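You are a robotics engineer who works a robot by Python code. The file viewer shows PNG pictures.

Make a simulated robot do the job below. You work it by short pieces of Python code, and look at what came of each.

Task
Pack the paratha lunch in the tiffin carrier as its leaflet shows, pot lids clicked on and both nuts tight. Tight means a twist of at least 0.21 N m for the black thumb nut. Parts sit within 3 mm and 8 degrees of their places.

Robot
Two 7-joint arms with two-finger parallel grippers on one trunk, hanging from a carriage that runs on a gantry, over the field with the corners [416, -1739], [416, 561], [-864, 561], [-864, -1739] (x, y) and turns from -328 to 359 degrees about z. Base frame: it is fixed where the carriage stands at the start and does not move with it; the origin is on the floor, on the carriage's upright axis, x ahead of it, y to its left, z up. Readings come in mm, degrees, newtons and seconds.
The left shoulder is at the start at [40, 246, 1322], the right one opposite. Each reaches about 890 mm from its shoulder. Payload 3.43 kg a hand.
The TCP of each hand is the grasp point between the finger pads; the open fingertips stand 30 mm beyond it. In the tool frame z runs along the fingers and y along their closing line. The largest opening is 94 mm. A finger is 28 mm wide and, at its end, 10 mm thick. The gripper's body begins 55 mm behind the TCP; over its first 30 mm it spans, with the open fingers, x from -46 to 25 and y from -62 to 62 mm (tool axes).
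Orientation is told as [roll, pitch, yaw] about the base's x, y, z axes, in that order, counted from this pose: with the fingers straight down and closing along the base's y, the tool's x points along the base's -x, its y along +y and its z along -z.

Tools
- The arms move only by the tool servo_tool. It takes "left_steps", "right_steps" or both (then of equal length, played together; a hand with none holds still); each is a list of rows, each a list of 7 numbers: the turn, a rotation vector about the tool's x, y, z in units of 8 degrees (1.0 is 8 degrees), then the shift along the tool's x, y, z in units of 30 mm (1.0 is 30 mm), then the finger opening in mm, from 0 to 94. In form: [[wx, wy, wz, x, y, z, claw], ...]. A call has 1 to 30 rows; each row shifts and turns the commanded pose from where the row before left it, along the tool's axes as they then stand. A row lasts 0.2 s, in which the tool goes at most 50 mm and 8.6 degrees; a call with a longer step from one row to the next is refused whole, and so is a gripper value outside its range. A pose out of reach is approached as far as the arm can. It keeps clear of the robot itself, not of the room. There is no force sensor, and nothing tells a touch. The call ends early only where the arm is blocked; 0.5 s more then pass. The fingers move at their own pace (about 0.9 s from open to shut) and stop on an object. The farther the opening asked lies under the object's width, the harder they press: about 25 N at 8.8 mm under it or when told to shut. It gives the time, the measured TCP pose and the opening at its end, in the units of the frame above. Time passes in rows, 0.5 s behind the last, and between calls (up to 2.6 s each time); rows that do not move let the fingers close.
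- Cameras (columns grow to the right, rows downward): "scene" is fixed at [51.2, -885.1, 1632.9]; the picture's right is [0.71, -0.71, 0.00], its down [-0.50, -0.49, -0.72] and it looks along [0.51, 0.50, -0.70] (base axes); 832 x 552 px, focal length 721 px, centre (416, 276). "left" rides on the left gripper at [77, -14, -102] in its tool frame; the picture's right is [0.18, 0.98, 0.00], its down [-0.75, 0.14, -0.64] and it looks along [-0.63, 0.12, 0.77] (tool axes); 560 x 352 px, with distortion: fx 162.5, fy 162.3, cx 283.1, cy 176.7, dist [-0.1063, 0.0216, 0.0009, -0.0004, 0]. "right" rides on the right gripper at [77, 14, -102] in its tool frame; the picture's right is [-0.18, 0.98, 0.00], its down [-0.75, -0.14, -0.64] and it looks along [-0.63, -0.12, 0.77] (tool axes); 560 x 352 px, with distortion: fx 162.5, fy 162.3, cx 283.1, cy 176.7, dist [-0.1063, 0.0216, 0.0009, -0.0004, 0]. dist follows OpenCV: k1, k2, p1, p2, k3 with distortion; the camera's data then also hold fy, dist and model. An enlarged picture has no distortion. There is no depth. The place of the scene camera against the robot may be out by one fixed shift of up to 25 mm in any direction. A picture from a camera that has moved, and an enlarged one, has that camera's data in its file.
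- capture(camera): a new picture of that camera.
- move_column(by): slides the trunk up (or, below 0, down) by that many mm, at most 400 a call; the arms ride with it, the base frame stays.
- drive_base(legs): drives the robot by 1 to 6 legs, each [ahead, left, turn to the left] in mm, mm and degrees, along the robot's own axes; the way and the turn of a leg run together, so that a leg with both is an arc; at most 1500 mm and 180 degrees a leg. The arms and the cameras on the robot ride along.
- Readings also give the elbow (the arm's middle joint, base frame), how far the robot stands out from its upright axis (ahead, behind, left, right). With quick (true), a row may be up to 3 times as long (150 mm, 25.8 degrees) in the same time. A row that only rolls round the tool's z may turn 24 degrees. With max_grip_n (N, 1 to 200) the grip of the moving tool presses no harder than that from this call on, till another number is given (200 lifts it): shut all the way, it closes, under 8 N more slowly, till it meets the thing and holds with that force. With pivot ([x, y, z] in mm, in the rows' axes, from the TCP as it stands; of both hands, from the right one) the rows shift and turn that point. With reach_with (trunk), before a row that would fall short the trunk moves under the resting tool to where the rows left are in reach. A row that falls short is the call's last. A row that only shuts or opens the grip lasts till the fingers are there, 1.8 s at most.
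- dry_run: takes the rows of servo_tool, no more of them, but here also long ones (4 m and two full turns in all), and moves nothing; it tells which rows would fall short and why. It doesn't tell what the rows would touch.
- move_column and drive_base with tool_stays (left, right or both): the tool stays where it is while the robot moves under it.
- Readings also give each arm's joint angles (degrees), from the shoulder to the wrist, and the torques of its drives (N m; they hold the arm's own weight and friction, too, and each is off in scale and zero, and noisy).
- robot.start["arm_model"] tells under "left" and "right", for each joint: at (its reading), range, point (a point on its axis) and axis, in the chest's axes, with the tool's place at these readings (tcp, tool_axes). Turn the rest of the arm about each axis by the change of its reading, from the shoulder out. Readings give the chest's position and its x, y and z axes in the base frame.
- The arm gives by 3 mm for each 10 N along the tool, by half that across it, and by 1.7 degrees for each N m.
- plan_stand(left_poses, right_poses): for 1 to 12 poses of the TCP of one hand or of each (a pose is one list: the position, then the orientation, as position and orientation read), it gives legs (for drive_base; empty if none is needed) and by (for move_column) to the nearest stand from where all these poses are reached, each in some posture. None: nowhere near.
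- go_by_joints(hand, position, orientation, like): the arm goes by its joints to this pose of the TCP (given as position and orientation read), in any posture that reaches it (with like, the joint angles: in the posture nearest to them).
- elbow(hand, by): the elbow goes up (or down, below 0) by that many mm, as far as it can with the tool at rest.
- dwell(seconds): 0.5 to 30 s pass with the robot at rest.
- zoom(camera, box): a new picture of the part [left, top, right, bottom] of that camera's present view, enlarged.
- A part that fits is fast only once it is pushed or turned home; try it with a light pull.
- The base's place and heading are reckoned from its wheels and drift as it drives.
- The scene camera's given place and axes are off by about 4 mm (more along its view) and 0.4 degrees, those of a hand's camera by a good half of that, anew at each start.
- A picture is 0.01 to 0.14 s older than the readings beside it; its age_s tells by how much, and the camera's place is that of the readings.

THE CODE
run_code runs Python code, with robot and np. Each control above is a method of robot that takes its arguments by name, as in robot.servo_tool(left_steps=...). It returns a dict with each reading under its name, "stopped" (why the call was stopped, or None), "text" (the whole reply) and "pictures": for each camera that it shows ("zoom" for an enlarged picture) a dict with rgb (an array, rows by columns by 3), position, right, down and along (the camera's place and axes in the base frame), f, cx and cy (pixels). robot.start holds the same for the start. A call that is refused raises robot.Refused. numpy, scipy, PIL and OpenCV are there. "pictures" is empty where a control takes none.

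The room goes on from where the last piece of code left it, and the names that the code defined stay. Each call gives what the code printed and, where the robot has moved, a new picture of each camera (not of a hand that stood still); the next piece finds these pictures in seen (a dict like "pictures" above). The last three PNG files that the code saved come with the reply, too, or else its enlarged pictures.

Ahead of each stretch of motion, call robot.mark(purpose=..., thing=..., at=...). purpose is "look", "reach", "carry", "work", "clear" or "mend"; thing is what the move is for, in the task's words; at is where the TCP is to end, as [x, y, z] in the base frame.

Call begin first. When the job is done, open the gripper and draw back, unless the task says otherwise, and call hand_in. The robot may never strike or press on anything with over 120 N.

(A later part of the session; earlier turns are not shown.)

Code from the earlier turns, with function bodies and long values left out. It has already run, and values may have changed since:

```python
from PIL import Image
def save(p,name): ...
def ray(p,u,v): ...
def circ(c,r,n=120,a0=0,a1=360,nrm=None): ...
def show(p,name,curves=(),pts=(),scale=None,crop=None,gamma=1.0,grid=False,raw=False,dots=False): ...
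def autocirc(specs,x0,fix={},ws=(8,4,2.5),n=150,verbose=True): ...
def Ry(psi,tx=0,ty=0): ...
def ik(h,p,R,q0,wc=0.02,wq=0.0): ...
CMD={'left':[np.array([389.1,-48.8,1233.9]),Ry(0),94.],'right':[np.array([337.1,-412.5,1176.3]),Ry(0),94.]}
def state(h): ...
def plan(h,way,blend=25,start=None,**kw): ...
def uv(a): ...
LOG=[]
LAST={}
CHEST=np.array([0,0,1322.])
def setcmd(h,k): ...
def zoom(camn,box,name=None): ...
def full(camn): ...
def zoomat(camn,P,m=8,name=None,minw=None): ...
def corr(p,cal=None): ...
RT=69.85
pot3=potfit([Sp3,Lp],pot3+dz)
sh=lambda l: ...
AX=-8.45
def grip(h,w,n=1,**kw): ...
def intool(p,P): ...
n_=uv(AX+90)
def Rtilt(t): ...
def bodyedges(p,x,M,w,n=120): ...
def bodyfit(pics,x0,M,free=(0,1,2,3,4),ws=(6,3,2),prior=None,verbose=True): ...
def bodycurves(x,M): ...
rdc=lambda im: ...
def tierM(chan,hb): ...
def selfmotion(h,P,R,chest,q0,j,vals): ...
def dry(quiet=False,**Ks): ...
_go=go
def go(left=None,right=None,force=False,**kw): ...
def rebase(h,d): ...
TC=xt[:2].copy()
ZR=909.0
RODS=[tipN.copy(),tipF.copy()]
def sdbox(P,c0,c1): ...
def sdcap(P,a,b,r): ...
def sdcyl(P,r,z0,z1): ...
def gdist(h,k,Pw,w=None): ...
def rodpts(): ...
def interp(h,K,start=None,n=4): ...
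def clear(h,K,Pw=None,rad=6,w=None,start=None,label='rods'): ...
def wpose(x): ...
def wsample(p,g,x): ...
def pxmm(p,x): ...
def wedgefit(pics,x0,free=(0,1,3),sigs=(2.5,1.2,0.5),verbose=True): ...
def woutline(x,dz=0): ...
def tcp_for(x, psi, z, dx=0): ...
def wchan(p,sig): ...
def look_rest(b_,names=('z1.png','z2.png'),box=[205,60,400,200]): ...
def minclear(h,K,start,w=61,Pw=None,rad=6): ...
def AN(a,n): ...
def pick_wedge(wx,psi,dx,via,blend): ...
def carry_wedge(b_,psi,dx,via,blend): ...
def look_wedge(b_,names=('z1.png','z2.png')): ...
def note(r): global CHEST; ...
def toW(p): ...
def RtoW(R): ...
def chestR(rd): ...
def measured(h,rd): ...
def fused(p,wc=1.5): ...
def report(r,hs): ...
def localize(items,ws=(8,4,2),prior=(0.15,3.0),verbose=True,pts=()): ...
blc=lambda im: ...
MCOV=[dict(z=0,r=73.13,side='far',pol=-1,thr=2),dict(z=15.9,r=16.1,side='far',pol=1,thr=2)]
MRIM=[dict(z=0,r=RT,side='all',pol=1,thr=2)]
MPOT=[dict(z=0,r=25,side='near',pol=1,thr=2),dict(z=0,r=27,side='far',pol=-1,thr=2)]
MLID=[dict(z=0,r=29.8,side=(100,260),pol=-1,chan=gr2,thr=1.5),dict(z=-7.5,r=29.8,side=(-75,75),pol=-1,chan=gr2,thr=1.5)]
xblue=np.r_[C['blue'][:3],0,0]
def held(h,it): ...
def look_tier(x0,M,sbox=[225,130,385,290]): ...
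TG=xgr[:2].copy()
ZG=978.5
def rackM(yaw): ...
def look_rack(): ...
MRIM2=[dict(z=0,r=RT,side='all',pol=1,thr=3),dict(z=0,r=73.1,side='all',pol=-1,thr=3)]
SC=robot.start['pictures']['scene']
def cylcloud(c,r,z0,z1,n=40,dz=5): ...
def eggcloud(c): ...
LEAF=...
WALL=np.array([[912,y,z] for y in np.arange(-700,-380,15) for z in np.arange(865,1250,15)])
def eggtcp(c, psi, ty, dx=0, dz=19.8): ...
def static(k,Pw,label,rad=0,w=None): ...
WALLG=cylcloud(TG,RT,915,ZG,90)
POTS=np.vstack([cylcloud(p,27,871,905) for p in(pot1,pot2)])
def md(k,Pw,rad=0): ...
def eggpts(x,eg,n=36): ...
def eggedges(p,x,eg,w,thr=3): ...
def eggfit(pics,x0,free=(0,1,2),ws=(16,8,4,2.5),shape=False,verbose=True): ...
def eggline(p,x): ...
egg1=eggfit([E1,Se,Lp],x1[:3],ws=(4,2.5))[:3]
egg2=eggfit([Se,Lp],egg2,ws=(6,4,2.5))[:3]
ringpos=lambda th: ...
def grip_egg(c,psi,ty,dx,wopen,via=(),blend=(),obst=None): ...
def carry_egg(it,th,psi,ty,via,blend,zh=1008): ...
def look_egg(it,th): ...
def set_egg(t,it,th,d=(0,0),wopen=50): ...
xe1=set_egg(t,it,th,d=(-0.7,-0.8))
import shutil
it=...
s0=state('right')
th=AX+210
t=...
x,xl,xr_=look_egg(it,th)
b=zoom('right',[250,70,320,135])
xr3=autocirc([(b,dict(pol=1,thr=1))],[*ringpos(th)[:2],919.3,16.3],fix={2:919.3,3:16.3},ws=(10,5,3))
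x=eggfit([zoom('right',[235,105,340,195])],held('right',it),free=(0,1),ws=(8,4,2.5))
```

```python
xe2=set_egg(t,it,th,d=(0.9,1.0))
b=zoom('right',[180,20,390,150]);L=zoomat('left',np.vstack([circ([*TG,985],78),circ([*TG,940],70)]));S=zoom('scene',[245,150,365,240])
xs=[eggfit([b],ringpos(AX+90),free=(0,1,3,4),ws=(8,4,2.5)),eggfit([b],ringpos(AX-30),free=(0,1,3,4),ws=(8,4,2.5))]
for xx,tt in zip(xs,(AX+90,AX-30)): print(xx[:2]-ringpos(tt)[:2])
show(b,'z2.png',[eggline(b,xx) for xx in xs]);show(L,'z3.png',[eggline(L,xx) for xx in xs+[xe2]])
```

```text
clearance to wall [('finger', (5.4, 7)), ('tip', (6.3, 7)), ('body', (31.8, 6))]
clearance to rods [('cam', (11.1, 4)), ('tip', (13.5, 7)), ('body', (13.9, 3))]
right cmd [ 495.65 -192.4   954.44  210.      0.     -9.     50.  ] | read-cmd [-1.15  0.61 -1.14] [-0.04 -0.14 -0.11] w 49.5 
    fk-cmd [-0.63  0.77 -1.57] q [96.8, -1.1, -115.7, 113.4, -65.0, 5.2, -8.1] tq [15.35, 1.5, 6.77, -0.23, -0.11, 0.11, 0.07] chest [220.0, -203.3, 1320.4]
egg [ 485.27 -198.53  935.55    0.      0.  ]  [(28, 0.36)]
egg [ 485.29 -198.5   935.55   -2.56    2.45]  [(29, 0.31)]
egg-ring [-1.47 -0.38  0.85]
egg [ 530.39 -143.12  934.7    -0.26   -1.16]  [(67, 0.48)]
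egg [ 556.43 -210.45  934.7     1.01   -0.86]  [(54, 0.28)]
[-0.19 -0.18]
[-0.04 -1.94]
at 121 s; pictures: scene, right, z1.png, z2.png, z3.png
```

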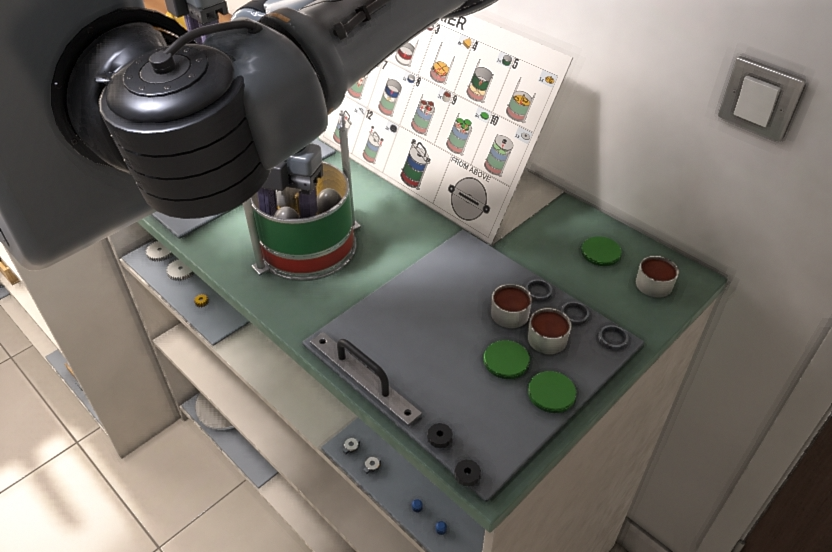

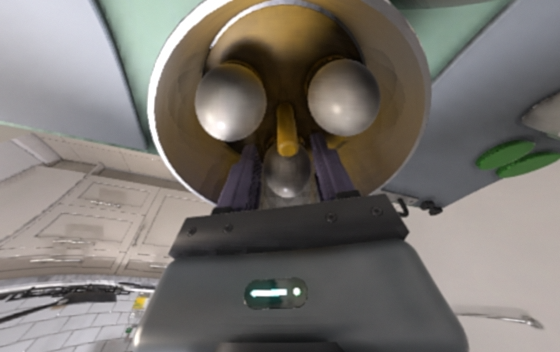

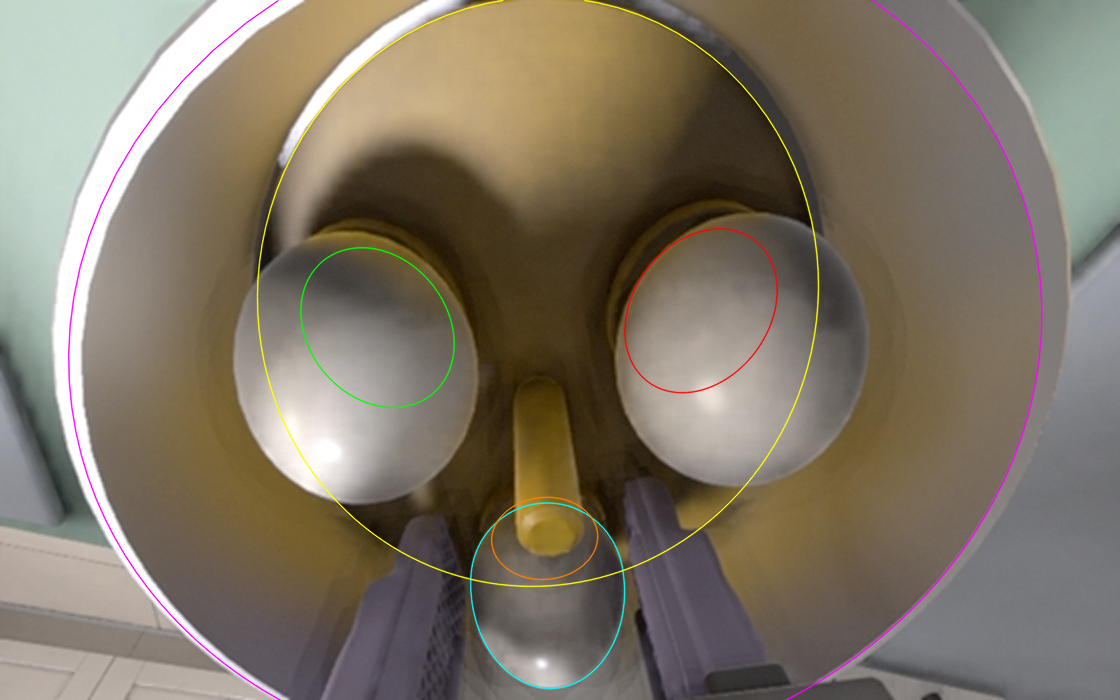

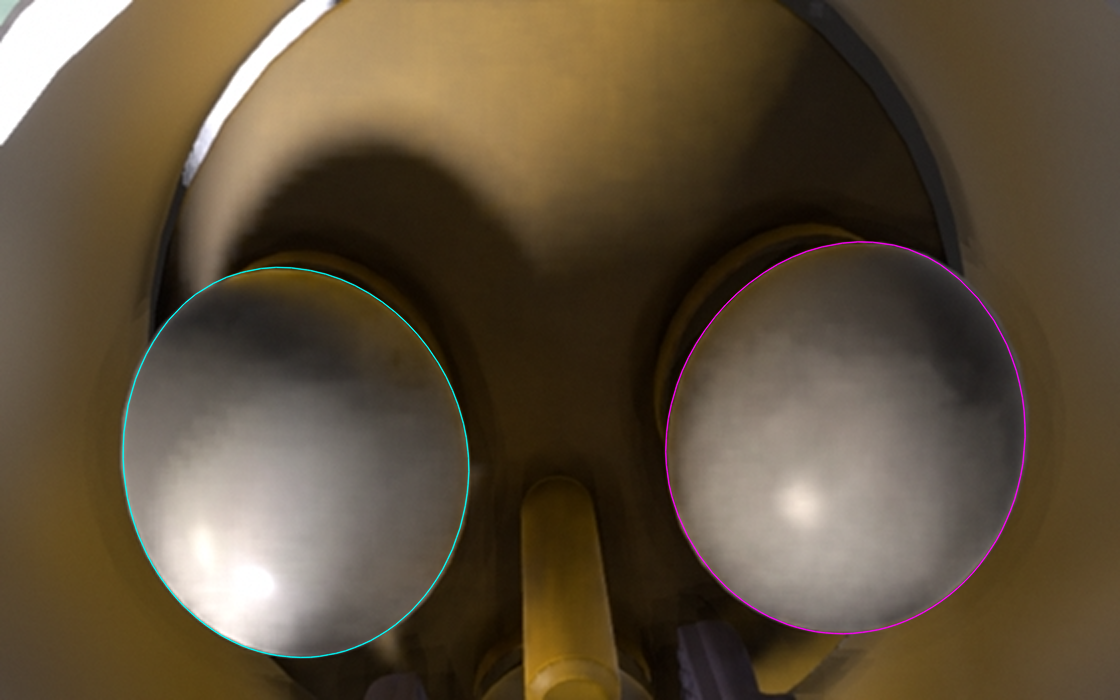

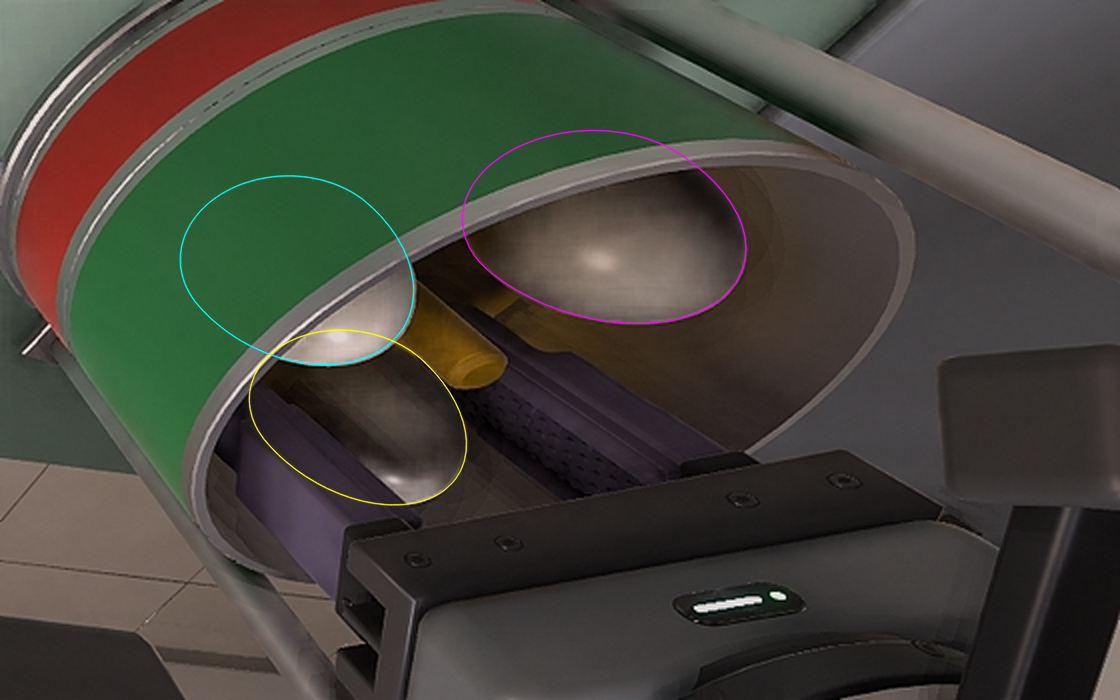

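```python
s0=state('right')
K=plan('right',[(s0[0],s0[1],1032,*s0[3:6],50),(*(s0[:2]-120*n_+20*uv(AX)),1040,208,0,-5,58),(pot3[0],pot3[1],975,AX+210,0,0,68)],blend=[22,60],v=44,acc=11,v1=4)
clear('right',K);clear('right',K,np.vstack([LEAF,WALL]),0,label='leaflet');clear('right',K,WALLG,0,label='wall')
gp=np.r_[xblue[:2]+70.7*uv(AX+90),924.2-25+27.8]
KL=plan('left',[(gp[0],gp[1],gp[2]+62,180+AX,28),(*gp,180+AX,26)],blend=25,acc=11,v1=4);k=KL[-1].copy();k[6]=0
dry(left=KL)
robot.mark(purpose='clear',thing='egg',at=[float(pot3[0]),float(pot3[1]),975])
r=go(right=K)
L=zoomat('left',np.vstack([circ([*TG,985],78),circ([*TG,940],70)]));S=zoom('scene',[245,150,365,240])
xs=[eggfit([L,S],xx,free=(3,4),ws=(5,2.5)) for xx in xs+[xe2]]
show(L,'z1.png',[eggline(L,xx) for xx in xs]);show(S,'z2.png',[eggline(S,xx) for xx in xs])
robot.mark(purpose='reach',thing='blue tier',at=[float(a_) for a_ in gp])
r=go(left=np.vstack([KL,k]),max_grip_n=200)
MB=tierM(blc,44.4)
B1=zoom('left',[270,40,520,215]);xb1=bodyfit([B1],xblue,MB,ws=(6,3,2));itb=intool(B1,xb1[:3]);print(itb);show(B1,'z3.png',bodycurves(xb1,MB))
```

```text
clearance to rods [('cam', (11.1, 0)), ('body', (13.1, 2)), ('tip', (13.5, 1))]
clearance to leaflet [('cam', (-24.8, 17)), ('cable', (-2.4, 17)), ('boom', (-0.5, 17))]
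clearance to wall [('finger', (5.3, 0)), ('tip', (5.9, 0)), ('body', (34.7, 0))]
every row is in reach
right cmd [ 829.15 -616.11  975.    201.55    0.      0.     68.  ] | read-cmd [-4.08  0.05 -0.7 ] [-0.5  -1.17  0.51] w 67.7 
    fk-cmd [-0.94  0.73 -0.97] q [97.6, 36.0, -127.1, 58.5, -63.5, 20.7, -86.5] tq [23.48, -1.64, 5.74, -6.28, 0.79, -0.32, 0.21] chest [220.4, -202.7, 1320.4]
egg [ 530.39 -143.12  934.7     5.9    -2.78]  [(27, 0.11), (5, 1.55)]
egg [ 556.43 -210.45  934.7     5.75   -2.23]  [(32, 0.13), (1, 1.3)]
egg [ 485.27 -198.53  935.55   -4.43    2.2 ]  [(45, 1.13), (28, 0.22)]
left cmd [544.39 377.95 927.   171.55   0.     0.     0.  ] | read-cmd [ 16.25 -95.67  93.2 ] [-0.11 -0.09  2.62] w 27.8 
    fk-cmd [ 16.46 -95.9   91.76] q [118.4, 89.5, -125.7, 114.9, -83.1, -2.7, -70.5] tq [8.28, -7.46, 6.32, 0.24, -0.11, 0.05, -0.07] chest [219.8, -204.2, 1324.9]
[518.73 337.69 890.93 -67.6  -19.07] [(2, 0.01), (7, 0.34)]
[-37.82 -17.41  95.51]
at 128 s; pictures: scene, right, left, z1.png, z2.png, z3.png
```

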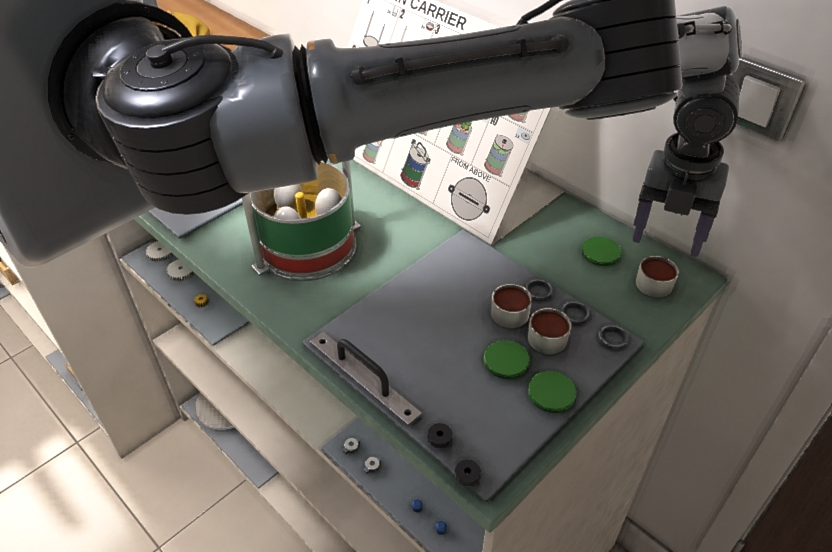

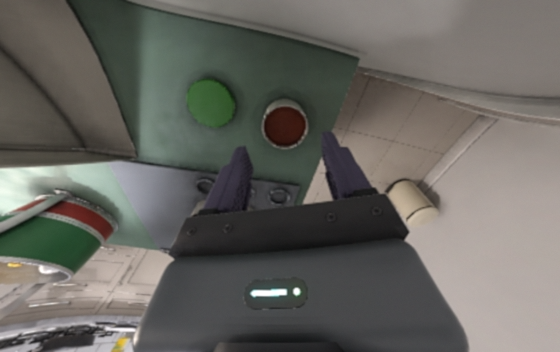

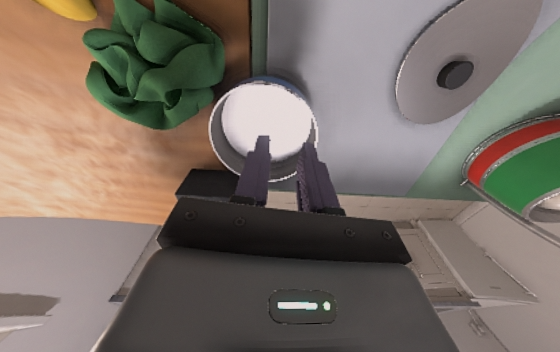

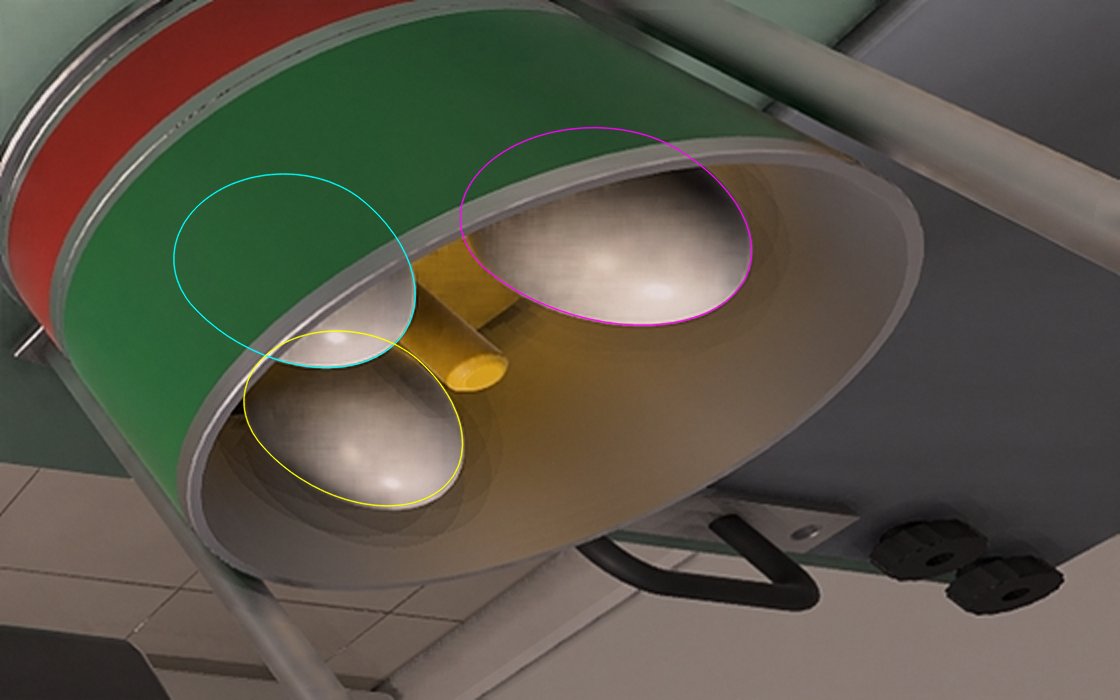

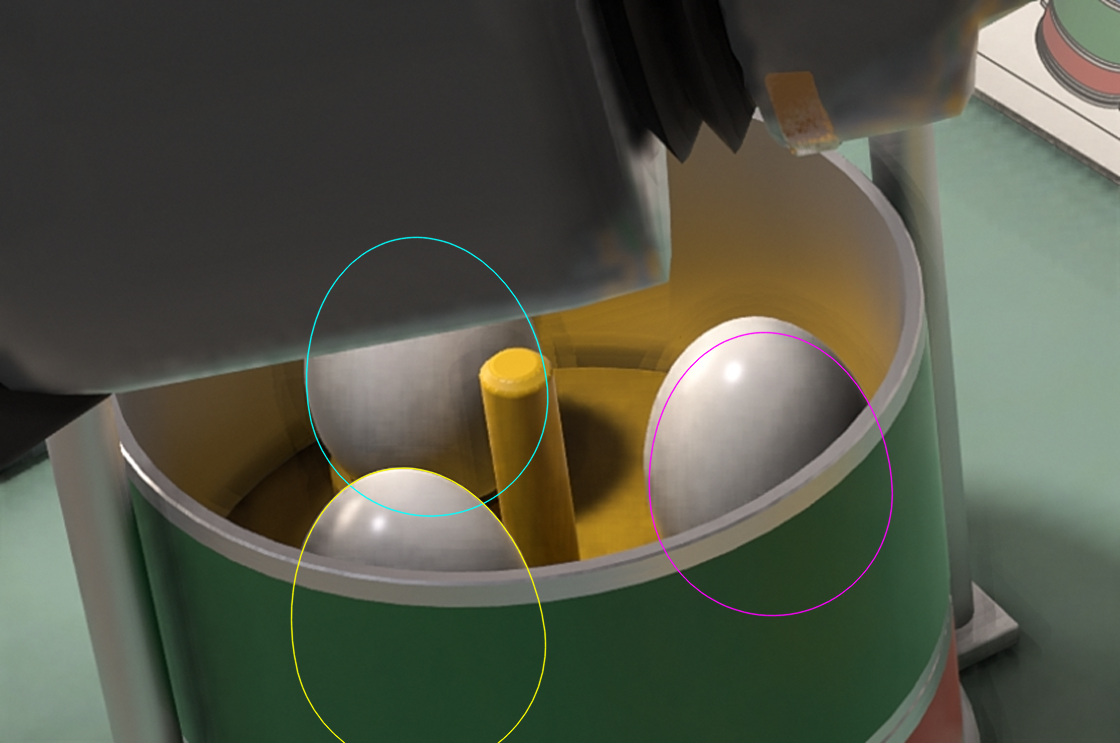

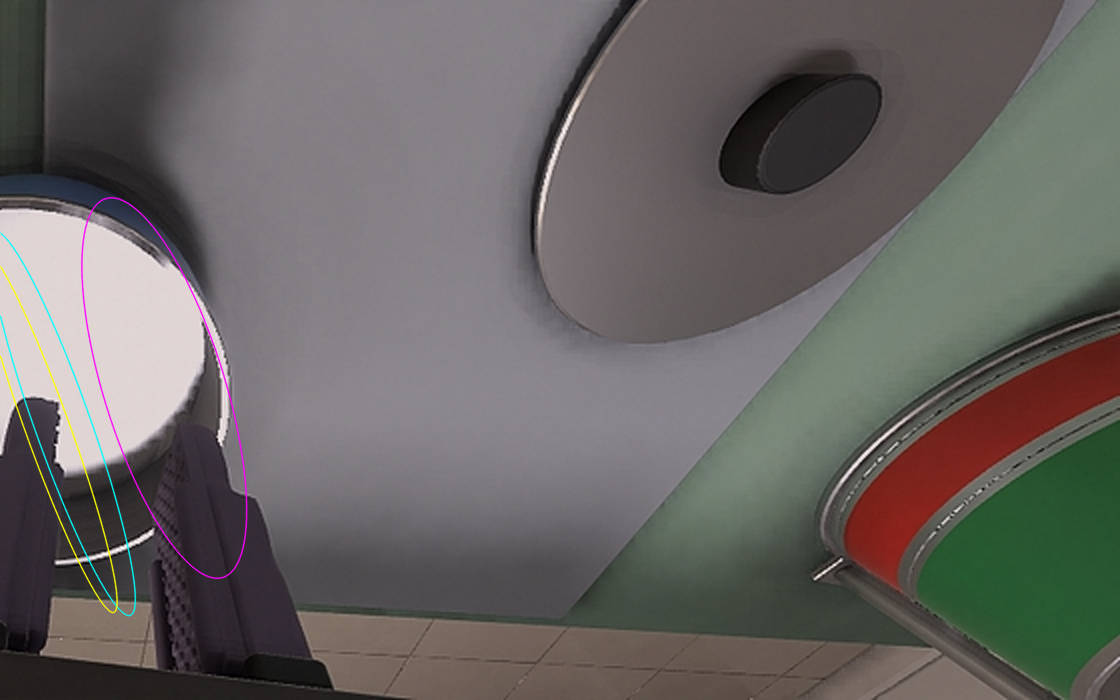

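```python
print(r['text'])
_clear=clear
def clear(h,K,Pw=None,rad=6,w=None,start=None,label='rods',need=3):
    m=_clear(h,K,Pw,rad,w,start,label)
    if m<need: raise RuntimeError('too close to '+label)
    return m
WALL=np.array([[922,y,z] for y in np.arange(-800,-380,12) for z in np.arange(865,1300,12)])
for psi in(81.55,110,125,240,260,275):
    k=np.r_[pot3[:2],911,psi,0,0,68];print(psi,round(md(k,WALL),1),round(md(k,LEAF),1),ik('right',k[:3]-CHEST,Ry(psi),LAST['right_joint angles']))
```

```text
time_s: 128.4
left_position: [560.6, 282.7, 1020.2]
left_orientation: [0.1, 0.1, 174.2]
left_width: 27.8
left_joint angles: [118.4, 89.5, -125.7, 114.9, -83.1, -2.7, -70.5]
left_joint torques: [8.28, -7.46, 6.32, 0.24, -0.11, 0.05, -0.07]
left_elbow: [292.3, 382.8, 1320.6]
left hand out of reach, approached as far as the arm can: row 6 (row 6: joint 3, 5 at its end (1 is at the shoulder); short by 19.0 mm and 1.0 degrees)
right_position: [826.0, -615.6, 974.4]
right_orientation: [1.0, 1.0, -158.0]
right_width: 67.7
right_joint angles: [97.1, 36.1, -127.0, 58.5, -62.9, 20.4, -86.3]
right_joint torques: [23.35, -0.37, 6.09, -5.49, 0.65, -0.4, 0.23]
right_elbow: [548.1, -626.4, 1339.9]
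left joints allow a turn about the tool's z of: [100.0, -240.0]
trunk travel left (down, up): [-475.0, 306.0]
robot x, y, heading: [222.3, -201.2, 0.1]
stands out: [707.0, 94.0, 652.0, 505.0]
chest position: [219.8, -204.2, 1324.9]
chest axes: [[1.0, -0.0023, -0.0008], [0.0023, 1.0, 0.0002], [0.0008, -0.0002, 1.0]]
81.55 37.9 176.1 (array([  83.61,   32.7 , -114.06,   44.32,  -66.24,   15.3 ,   24.47]), np.float64(0.07283844710552795), 17.76463917870852)
110 37.9 176.1 (array([  83.61,   32.7 , -114.06,   44.32,  -66.24,   15.3 ,   -3.98]), np.float64(0.07283467115760449), 17.764962990084683)
125 30.4 176.1 (array([  83.61,   32.7 , -114.06,   44.32,  -66.23,   15.3 ,  -18.98]), np.float64(0.0728348928869961), 17.765076842445325)
240 9.7 145.3 (array([  85.18,   32.48, -118.45,   45.8 ,  -63.9 ,   17.93, -131.45]), np.float64(0.09053416951131035), 20.09590410589167)
260 36.2 124.0 (array([  87.13,   32.1 , -123.82,   47.64,  -60.77,   20.98, -148.17]), np.float64(0.12060914526697408), 23.184708710213997)
275 37.9 115.7 (array([  89.26,   31.5 , -129.65,   49.64,  -56.96,   24.09, -159.37]), np.float64(0.15656750682843903), 12.633746390646252)
at 128 s; pictures: none, as the robot has not moved
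```

```python
def onx(p,u,v,x): o,d=ray(corr(p),u,v);return o+d*(x-o[0])/d[0]
print('switch',[onx(SC,u,v,920) for u,v in((737,57),(804,80),(786,140),(720,114))])
SW0=SC['rgb'][50:150,710:815].copy()
rd=LOG[-1][0];pr,Rr_,pf,Rf=measured('left',rd);setcmd('left',[*((pr+pf)/2+[0,0,0.5]),174.17,0,0,28])
K=plan('right',[(pot3[0]-28,pot3[1]-4,978,AX+216,0,0,68),(pot3[0]-18,pot3[1],975,240,0,0,68),(pot3[0],pot3[1],970,258,0,0,68)],blend=20,v=35,acc=10,v1=4)
print([round(md(k,WALL),1) for k in K])
robot.mark(purpose='mend',thing='pot',at=[float(pot3[0]),float(pot3[1]),970])
r=go(right=K)
a=zoom('scene',[700,40,832,160]);save(a,'z1.png');Image.fromarray(SW0).resize((630,600),Image.BICUBIC).save('z2.png')
for P in((560,282,1020),(544,378,990),(544,378,927),(590,360,990),(604,308,990),(604,308,927)):
    print(P,ik('left',np.array(P)-CHEST,Ry(171.55),rd['left_joint angles']))
```

```text
switch [array([ 920.  , -595.14, 1185.85]), array([ 920.  , -679.44, 1187.28]), array([ 920.  , -686.88, 1106.71]), array([ 920.  , -597.48, 1105.38])]
[np.float64(-7.4), np.float64(8.8), np.float64(12.4), np.float64(15.8), np.float64(20.5), np.float64(26.3), np.float64(29.4), np.float64(31.0), np.float64(32.4), np.float64(33.2)]
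right cmd [ 829.15 -616.11  970.    258.      0.      0.     68.  ] | read-cmd [-0.38  0.95 -0.1 ] [ 0.22  0.06 -0.23] w 67.7 
    fk-cmd [ 1.55 -0.07  0.31] q [95.8, 34.3, -127.8, 55.1, -63.0, 23.1, -143.1] tq [21.33, -0.47, 4.86, -4.24, 0.04, -0.07, 0.04] chest [221.4, -203.8, 1327.6]
(560, 282, 1020) (array([ 71.03,  89.64, -78.39, 115.33, -83.31,  -3.26, -72.95]), np.float64(0.39356639707313923), 0.6889839900103283)
(544, 378, 990) (array([-12.49, 111.66, -23.87, 105.13, -49.25,  11.55, -81.29]), np.float64(0.012922748398395032), 34.745102631414845)
(544, 378, 927) (array([-26.63, 101.91, -11.04,  99.28, -50.83,   4.81, -85.73]), np.float64(0.06137281516345004), 33.16876397593473)
(590, 360, 990) (array([ 87.27,  86.62, -99.69,  96.27, -77.64,  -1.51, -88.93]), np.float64(0.20424794128888035), 6.360399680210833)
(604, 308, 990) (array([  96.11,   82.67, -109.51,  102.31,  -76.66,   -2.09,  -79.18]), np.float64(0.16925126156068226), 7.336658530079774)
(604, 308, 927) (array([  77.85,   79.95, -100.35,   97.71,  -68.11,   -5.02,  -81.46]), np.float64(0.08418530586953407), 15.892284769829729)
at 131 s; pictures: scene, right, z1.png, z2.png
```

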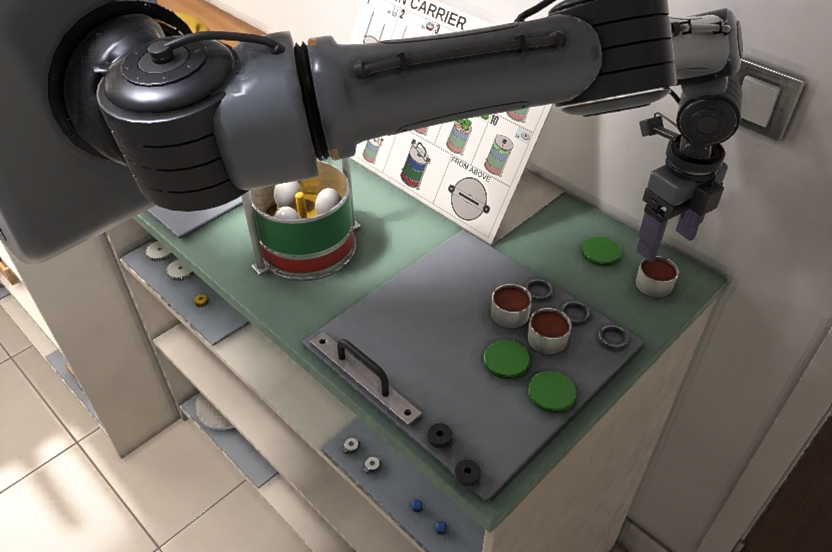

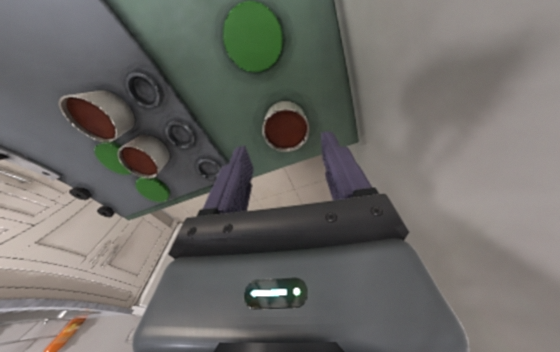

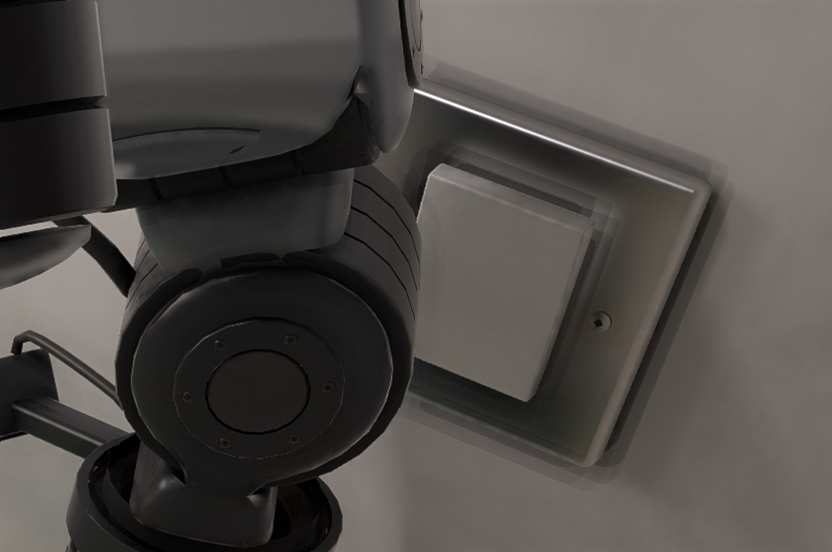

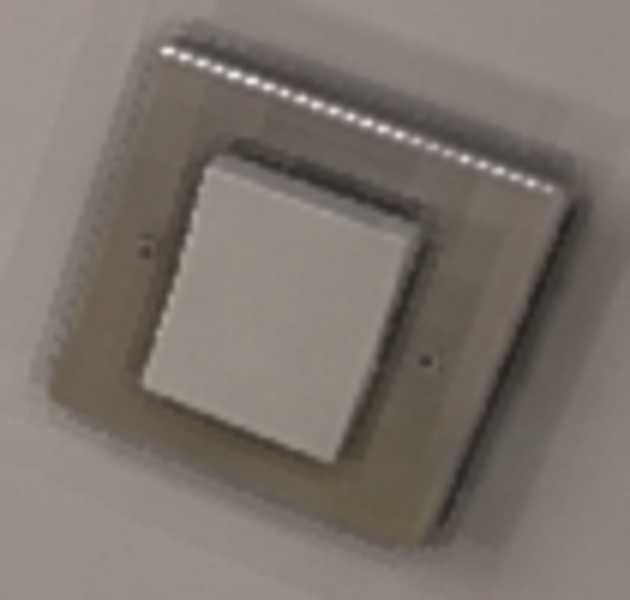

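```python
def track(h,K,q0=None,every=2):
    q=np.array(LOG[-1][0][h+'_joint angles'] if q0 is None else q0);out=[]
    for k in list(K[::every])+[K[-1]]:
        q,e,m=ik(h,k[:3]-CHEST,Ry(*k[3:6]),q,wc=0.02,wq=0.002);out.append((np.round(k[:4]).astype(int).tolist(),np.round(q).astype(int).tolist(),round(float(e)),round(m)))
    for o_ in out: print(*o_)
gp=np.r_[xblue[:2]-70.7*n_,924.2-25+27.8];tb=TG-70.7*n_
KL=plan('left',[(gp[0]+4,gp[1],gp[2]+55,180+AX,28),(*gp,180+AX,26)],blend=20,acc=11,v1=4)
K2=plan('left',[(gp[0]+10,gp[1]-20,985,180+AX,0),(*(tb+200*n_),1043,180+AX,0),(*tb,1040,180+AX,0)],start=KL[-1],blend=[35,50],v=38,acc=9)
track('left',np.vstack([KL,K2]));dry(left=np.vstack([KL,K2]));clear('left',K2,start=KL[-1])
```

```text
[555, 274, 1013, 174] [72, 90, -81, 117, -82, -4, -69] 0 2
[530, 242, 980, 172] [51, 90, -67, 123, -76, -9, -66] 0 8
[524, 238, 935, 172] [56, 88, -80, 121, -69, -13, -68] 0 15
[526, 234, 939, 172] [60, 88, -84, 121, -70, -13, -67] 0 14
[533, 209, 982, 172] [83, 86, -100, 126, -77, -10, -59] 0 7
[537, 137, 1002, 172] [105, 75, -120, 134, -76, -8, -41] 0 8
[539, 64, 1018, 172] [110, 59, -123, 138, -72, -5, -23] 0 6
[542, -10, 1033, 172] [112, 43, -121, 138, -67, -1, -8] 0 6
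[539, -85, 1042, 172] [112, 27, -118, 135, -64, 3, 5] 0 9
[528, -160, 1041, 172] [112, 12, -115, 129, -61, 5, 15] 0 15
[519, -224, 1040, 172] [112, 1, -113, 122, -60, 8, 20] 0 22
[514, -253, 1040, 172] [111, -3, -111, 118, -61, 9, 21] 0 20
[514, -253, 1040, 172] [111, -3, -111, 118, -61, 9, 21] 0 20
every row is in reach
clearance to rods [('servo', (41.1, 14)), ('cam', (54.3, 14)), ('body', (57.5, 15))]
at 131 s; pictures: scene
```

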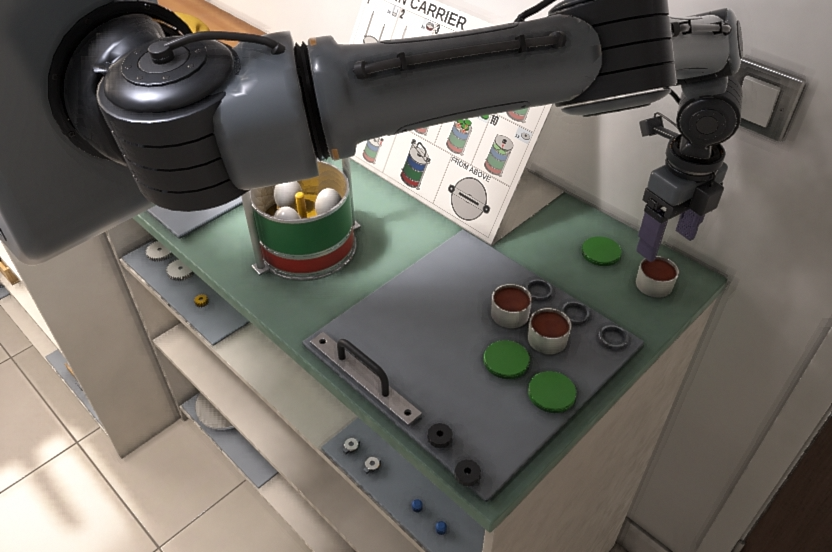

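```python
az=-35;psi=az+270
gp=np.r_[xblue[:2]+70.7*uv(az),924.2-25+27.8]
KL=plan('left',[(gp[0],gp[1],gp[2]+52,psi,28),(*gp,psi,26)],blend=16,acc=11,v1=4)
ent=tb+100*n_
K2=plan('left',[(gp[0]+2,gp[1]-10,975,psi,0),(590,100,1030,200,0),(*(tb+200*n_+10*uv(AX)),1041,180+AX,0),(*ent,1041,180+AX,0)],start=KL[-1],blend=[25,50,40],v=38,acc=9,v1=4)
track('left',np.vstack([KL,K2]),every=3);assert dry(left=np.vstack([KL,K2]))
robot.mark(purpose='reach',thing='blue tier',at=[float(a_) for a_ in gp])
k=KL[-1].copy();k[6]=0
_go2=_go
def _go(left=None,right=None,**kw):
    r=_go2(left=left,right=right,**kw)
    if 'out of reach' in r['text'] or r.get('stopped'): print(r['text']);raise RuntimeError('fell short')
    return r
r=go(left=np.vstack([KL,k]),max_grip_n=200)
B1=zoom('left',[90,30,310,205]);xb1=bodyfit([B1],xblue,MB,ws=(8,4,2));itb=intool(B1,xb1[:3]);print(itb);show(B1,'z3.png',bodycurves(xb1,MB))
```

```text
[562, 282, 1018, 177] [82, 89, -90, 115, -83, -3, -68] 0 1
[571, 277, 1006, 194] [91, 87, -101, 113, -81, -4, -50] 0 3
[583, 272, 990, 218] [94, 84, -107, 111, -77, -4, -26] 0 7
[592, 267, 954, 235] [86, 81, -105, 108, -72, -6, -9] 0 12
[592, 265, 939, 235] [81, 80, -103, 106, -70, -7, -10] 0 14
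[593, 209, 992, 224] [101, 77, -116, 117, -75, -4, -7] 0 9
[588, 104, 1026, 201] [112, 62, -124, 128, -73, -1, -6] 0 11
[566, -3, 1037, 181] [112, 43, -122, 134, -68, 1, -3] 0 10
[541, -106, 1041, 172] [112, 23, -117, 132, -63, 3, 7] 0 12
[529, -154, 1041, 172] [112, 14, -116, 130, -61, 5, 14] 0 14
[529, -154, 1041, 172] [112, 14, -116, 130, -61, 5, 14] 0 14
every row is in reach
left cmd [591.91 267.46 927.   235.     0.     0.     0.  ] | read-cmd [ 2.62  0.7  -2.5 ] [ 0.3  -0.09 -0.13] w 6.3 
    fk-cmd [ 2.2   0.85 -2.68] q [96.3, 78.0, -122.5, 105.3, -64.2, -5.6, -9.3] tq [10.11, -1.24, 5.76, -0.1, -0.42, -0.01, -0.12] chest [220.0, -203.0, 1324.7]
[535.08 307.91 925.41  -0.11  -0.25] [(28, 0.18), (33, 0.16), (26, 0.05)]
[ -0.71 -70.73   0.33]
at 135 s; pictures: scene, left, z3.png
```

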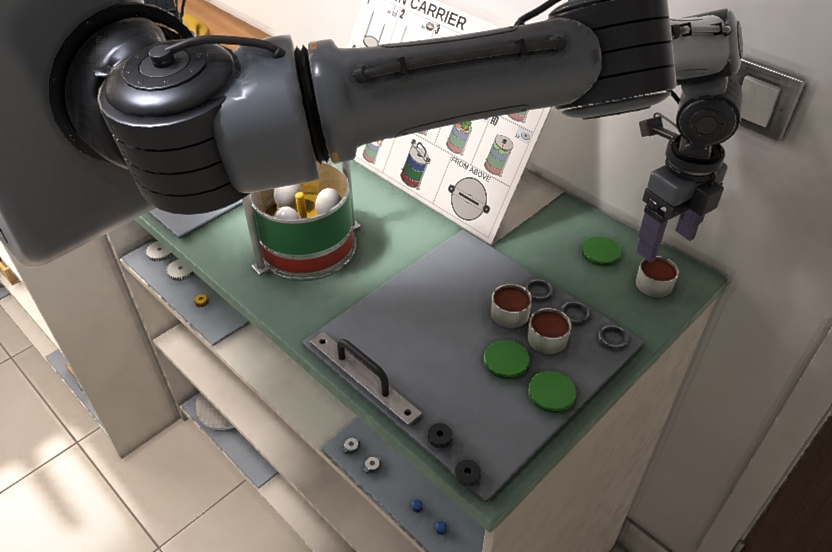

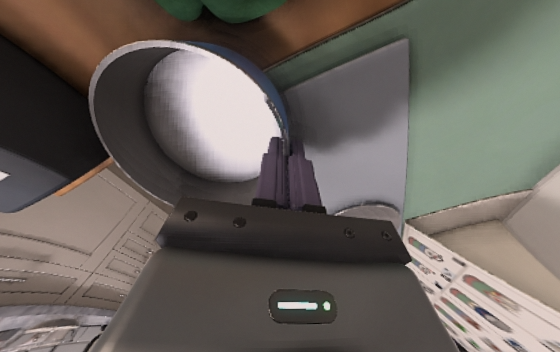

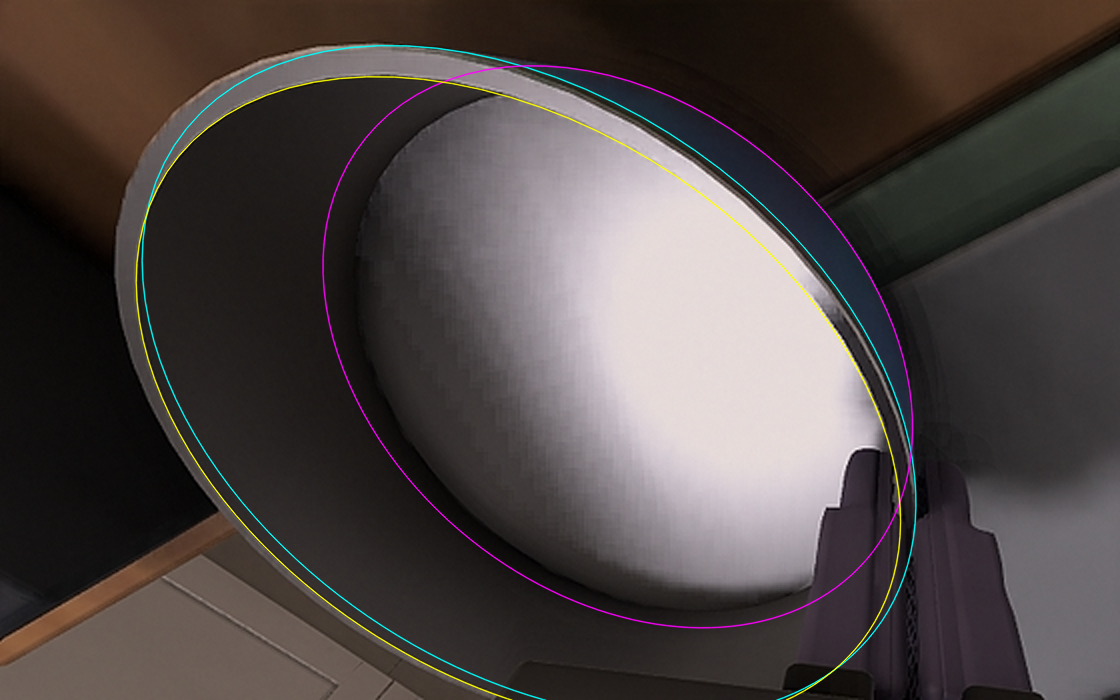

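```python
print(CMD)
print({h:state(h) for h in ['left','right']})
p=full('scene')
```

```text
{'left': [array([591.91, 267.46, 927.  ]), array([[ 0.57,  0.82,  0.  ],
       [ 0.82, -0.57,  0.  ],
       [ 0.  ,  0.  , -1.  ]]), 0.0], 'right': [array([ 829.15, -616.11,  970.  ]), array([[ 0.21,  0.98,  0.  ],
       [ 0.98, -0.21,  0.  ],
       [ 0.  ,  0.  , -1.  ]]), 68.0]}
{'left': array([591.91, 267.46, 927.  , 235.  ,   0.  ,   0.  ,   0.  ]), 'right': array([ 829.15, -616.11,  970.  ,  258.  ,    0.  ,    0.  ,   68.  ])}
at 135 s; pictures: none, as the robot has not moved
```

```python
p=full('scene');show(p,'z1.png')
q=full('left');show(q,'z2.png')
print(MB);print(MPOT);print(MLID);print(MCOV);print(MRIM);print(MRIM2)
print(TG,ZG,TC,ZR,RT,AX,gp0 if 'gp0' in globals() else None,itb)
print(LAST)
```

```text
[{'z': -5.2, 'r': 73.2, 'side': 'near', 'chan': <function <lambda> at 0x7f992ca5dee0>, 'pol': 1, 'thr': 3}, {'z': -44.4, 'r': 73.2, 'side': 'near', 'chan': <function <lambda> at 0x7f992ca5dee0>, 'pol': -1, 'thr': 3}, {'z': 0, 'r': 69.85, 'side': 'far', 'pol': 1, 'thr': 0.5, 'sig': 1.2}]
[{'z': 0, 'r': 25, 'side': 'near', 'pol': 1, 'thr': 2}, {'z': 0, 'r': 27, 'side': 'far', 'pol': -1, 'thr': 2}]
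[{'z': 0, 'r': 29.8, 'side': (100, 260), 'pol': -1, 'chan': <function <lambda> at 0x7f992c97ae80>, 'thr': 1.5}, {'z': -7.5, 'r': 29.8, 'side': (-75, 75), 'pol': -1, 'chan': <function <lambda> at 0x7f992c97ae80>, 'thr': 1.5}]
[{'z': 0, 'r': 73.13, 'side': 'far', 'pol': -1, 'thr': 2}, {'z': 15.9, 'r': 16.1, 'side': 'far', 'pol': 1, 'thr': 2}]
[{'z': 0, 'r': 69.85, 'side': 'all', 'pol': 1, 'thr': 2}]
[{'z': 0, 'r': 69.85, 'side': 'all', 'pol': 1, 'thr': 3}, {'z': 0, 'r': 73.1, 'side': 'all', 'pol': -1, 'thr': 3}]
[ 524.68 -182.94] 978.5 [ 524.3  -183.29] 909.0 69.85 -8.45 None [ -0.71 -70.73   0.33]
{'stopped': None, 'time_s': 134.8, 'left_position': [594.5, 268.6, 924.5], 'left_orientation': [-0.1, 0.3, -125.1], 'left_width': 6.3, 'left_joint angles': [96.3, 78.0, -122.5, 105.3, -64.2, -5.6, -9.3], 'left_joint torques': [10.11, -1.24, 5.76, -0.1, -0.42, -0.01, -0.12], 'left_elbow': [360.6, 367.0, 1318.9], 'right_position': [829.0, -614.7, 969.7], 'right_orientation': [0.0, 0.0, -101.9], 'right_width': 67.7, 'right_joint angles': [96.0, 34.5, -127.3, 55.3, -63.5, 22.9, -143.6], 'right_joint torques': [21.43, -0.97, 4.71, -4.19, -0.05, 0.05, 0.02], 'right_elbow': [553.6, -623.0, 1335.7], 'trunk travel left (down, up)': [-478.0, 303.0], 'robot x, y, heading': [222.3, -201.2, 0.1], 'stands out': [662.0, 94.0, 644.0, 497.0], 'chest position': [220.0, -203.0, 1324.7], 'chest axes': [[1.0, -0.0023, 0.0001], [0.0023, 1.0, -0.0001], [-0.0001, 0.0001, 1.0]], "left joints allow a turn about the tool's z of": [160.0, -180.0], "right joints allow a turn about the tool's z of": [330.0, -40.0], 'left hand out of reach, approached as far as the arm can': 'row 6 (row 6: joint 3, 5 at its end (1 is at the shoulder); short by 19.0 mm and 1.0 degrees)'}
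at 135 s; pictures: z1.png, z2.png
```

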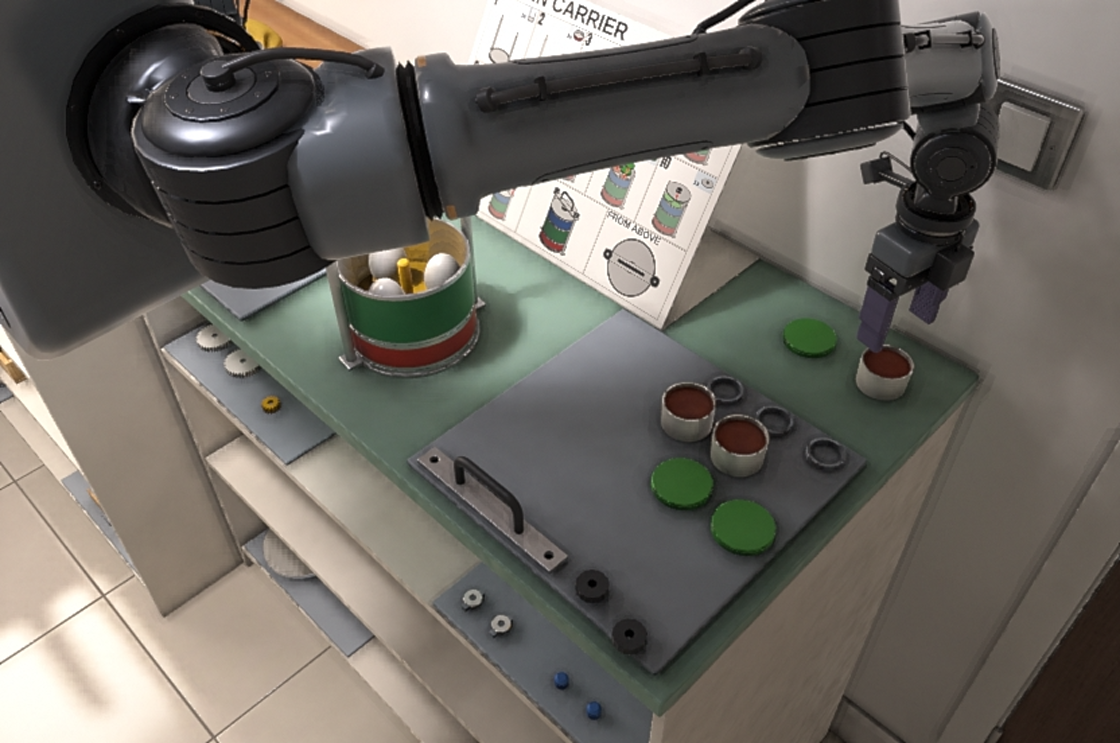

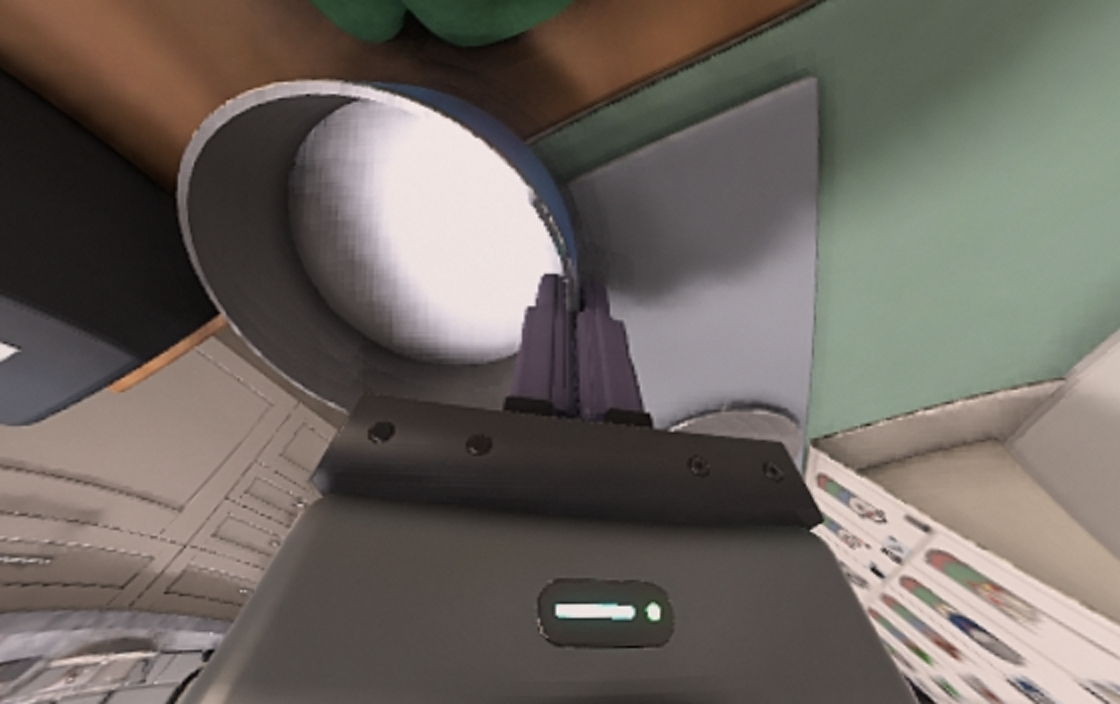

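```python
rebase('left',[2,0.7,-1.5])
g0=state('left')
tb=TG-70.7*n_;ent=tb+62*n_
K=plan('left',[(g0[0]+1,g0[1]-10,975,235,0),(590,100,1030,200,0),(*(tb+200*n_+8*uv(AX)),1041,180+AX,0),(*ent,1041,180+AX,0)],blend=[25,50,40],v=38,acc=9,v1=4)
print(np.round(K,1))
# tier clearance to the rods and leaflet along the way
for k in interp('left',K,None)[::2]:
    c=k[:3]+Ry(*k[3:6])@itb
    d=[np.hypot(*(c[:2]-r_[:2]))-73.2-6 for r_ in RODS]
    dl=np.min(np.hypot(*(LEAF[:,:2]-c[:2]).T)[(LEAF[:,2]>c[2]-60)&(LEAF[:,2]<c[2]+5)])-73.2
    print(np.round(c),np.round(d),round(dl),end=' | ')
clear('left',K)
print(dry(left=K))
```

```text
[[ 594.2  265.8  937.3  235.     0.     0.     0. ]
 [ 594.5  261.3  957.2  234.9    0.     0.     0. ]
 [ 594.5  243.8  979.4  231.8    0.     0.     0. ]
 [ 593.4  210.   991.7  224.3    0.     0.     0. ]
 [ 592.3  175.2 1003.8  216.6    0.     0.     0. ]
 [ 591.3  140.4 1016.   208.9    0.     0.     0. ]
 [ 588.3  105.  1025.8  201.5    0.     0.     0. ]
 [ 582.1   69.2 1031.8  194.4    0.     0.     0. ]
 [ 573.6   33.4 1034.7  187.9    0.     0.     0. ]
 [ 564.9   -2.3 1037.2  181.4    0.     0.     0. ]
 [ 556.2  -38.  1039.5  175.4    0.     0.     0. ]
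 [ 548.   -74.  1040.8  172.1    0.     0.     0. ]
 [ 540.4 -110.  1041.   171.6    0.     0.     0. ]
 [ 533.5 -142.8 1041.   171.6    0.     0.     0. ]
 [ 528.4 -167.4 1041.   171.6    0.     0.     0. ]
 [ 525.1 -183.6 1041.   171.6    0.     0.     0. ]
 [ 523.4 -191.5 1041.   171.6    0.     0.     0. ]]
[536. 308. 928.] [409. 429.] 265 | [536. 306. 934.] [408. 428.] 265 | [536. 305. 942.] [406. 426.] 266 | [536. 303. 952.] [404. 424.] 268 | [537. 298. 962.] [400. 419.] 268 | [538. 291. 974.] [393. 412.] 266 | [540. 280. 982.] [383. 402.] 260 | [542. 267. 988.] [370. 388.] 251 | [545. 253. 994.] [358. 374.] 241 | [ 548.  239. 1000.] [344. 359.] 232 | [ 551.  224. 1007.] [331. 344.] 224 | [ 555.  209. 1013.] [318. 329.] 213 | [ 558.  194. 1018.] [304. 314.] 205 | [ 560.  179. 1023.] [290. 298.] 196 | [ 562.  162. 1027.] [276. 282.] 188 | [ 563.  146. 1030.] [260. 265.] 181 | [ 564.  129. 1032.] [245. 248.] 174 | [ 563.  112. 1034.] [229. 231.] 170 | [ 563.   95. 1035.] [213. 214.] 166 | [ 563.   77. 1036.] [197. 197.] 162 | [ 562.   60. 1037.] [181. 180.] 162 | [ 561.   42. 1039.] [165. 162.] 162 | [ 560.   23. 1040.] [149. 145.] 163 | [ 558.    5. 1040.] [132. 127.] 165 | [ 555.  -13. 1041.] [116. 110.] 170 | [ 552.  -31. 1041.] [99. 94.] 173 | [ 548.  -48. 1041.] [83. 79.] 177 | [ 545.  -65. 1041.] [69. 65.] 180 | [ 542.  -79. 1041.] [57. 54.] 183 | [ 539.  -91. 1041.] [47. 44.] 186 | [ 537. -101. 1041.] [39. 37.] 188 | [ 536. -109. 1041.] [33. 32.] 190 | [ 534. -116. 1041.] [28. 28.] 191 | [ 534. -119. 1041.] [26. 26.] 192 | clearance to rods [('servo', (41.3, 16)), ('body', (54.8, 13)), ('cam', (54.9, 16))]
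every row is in reach
True
at 135 s; pictures: scene
```

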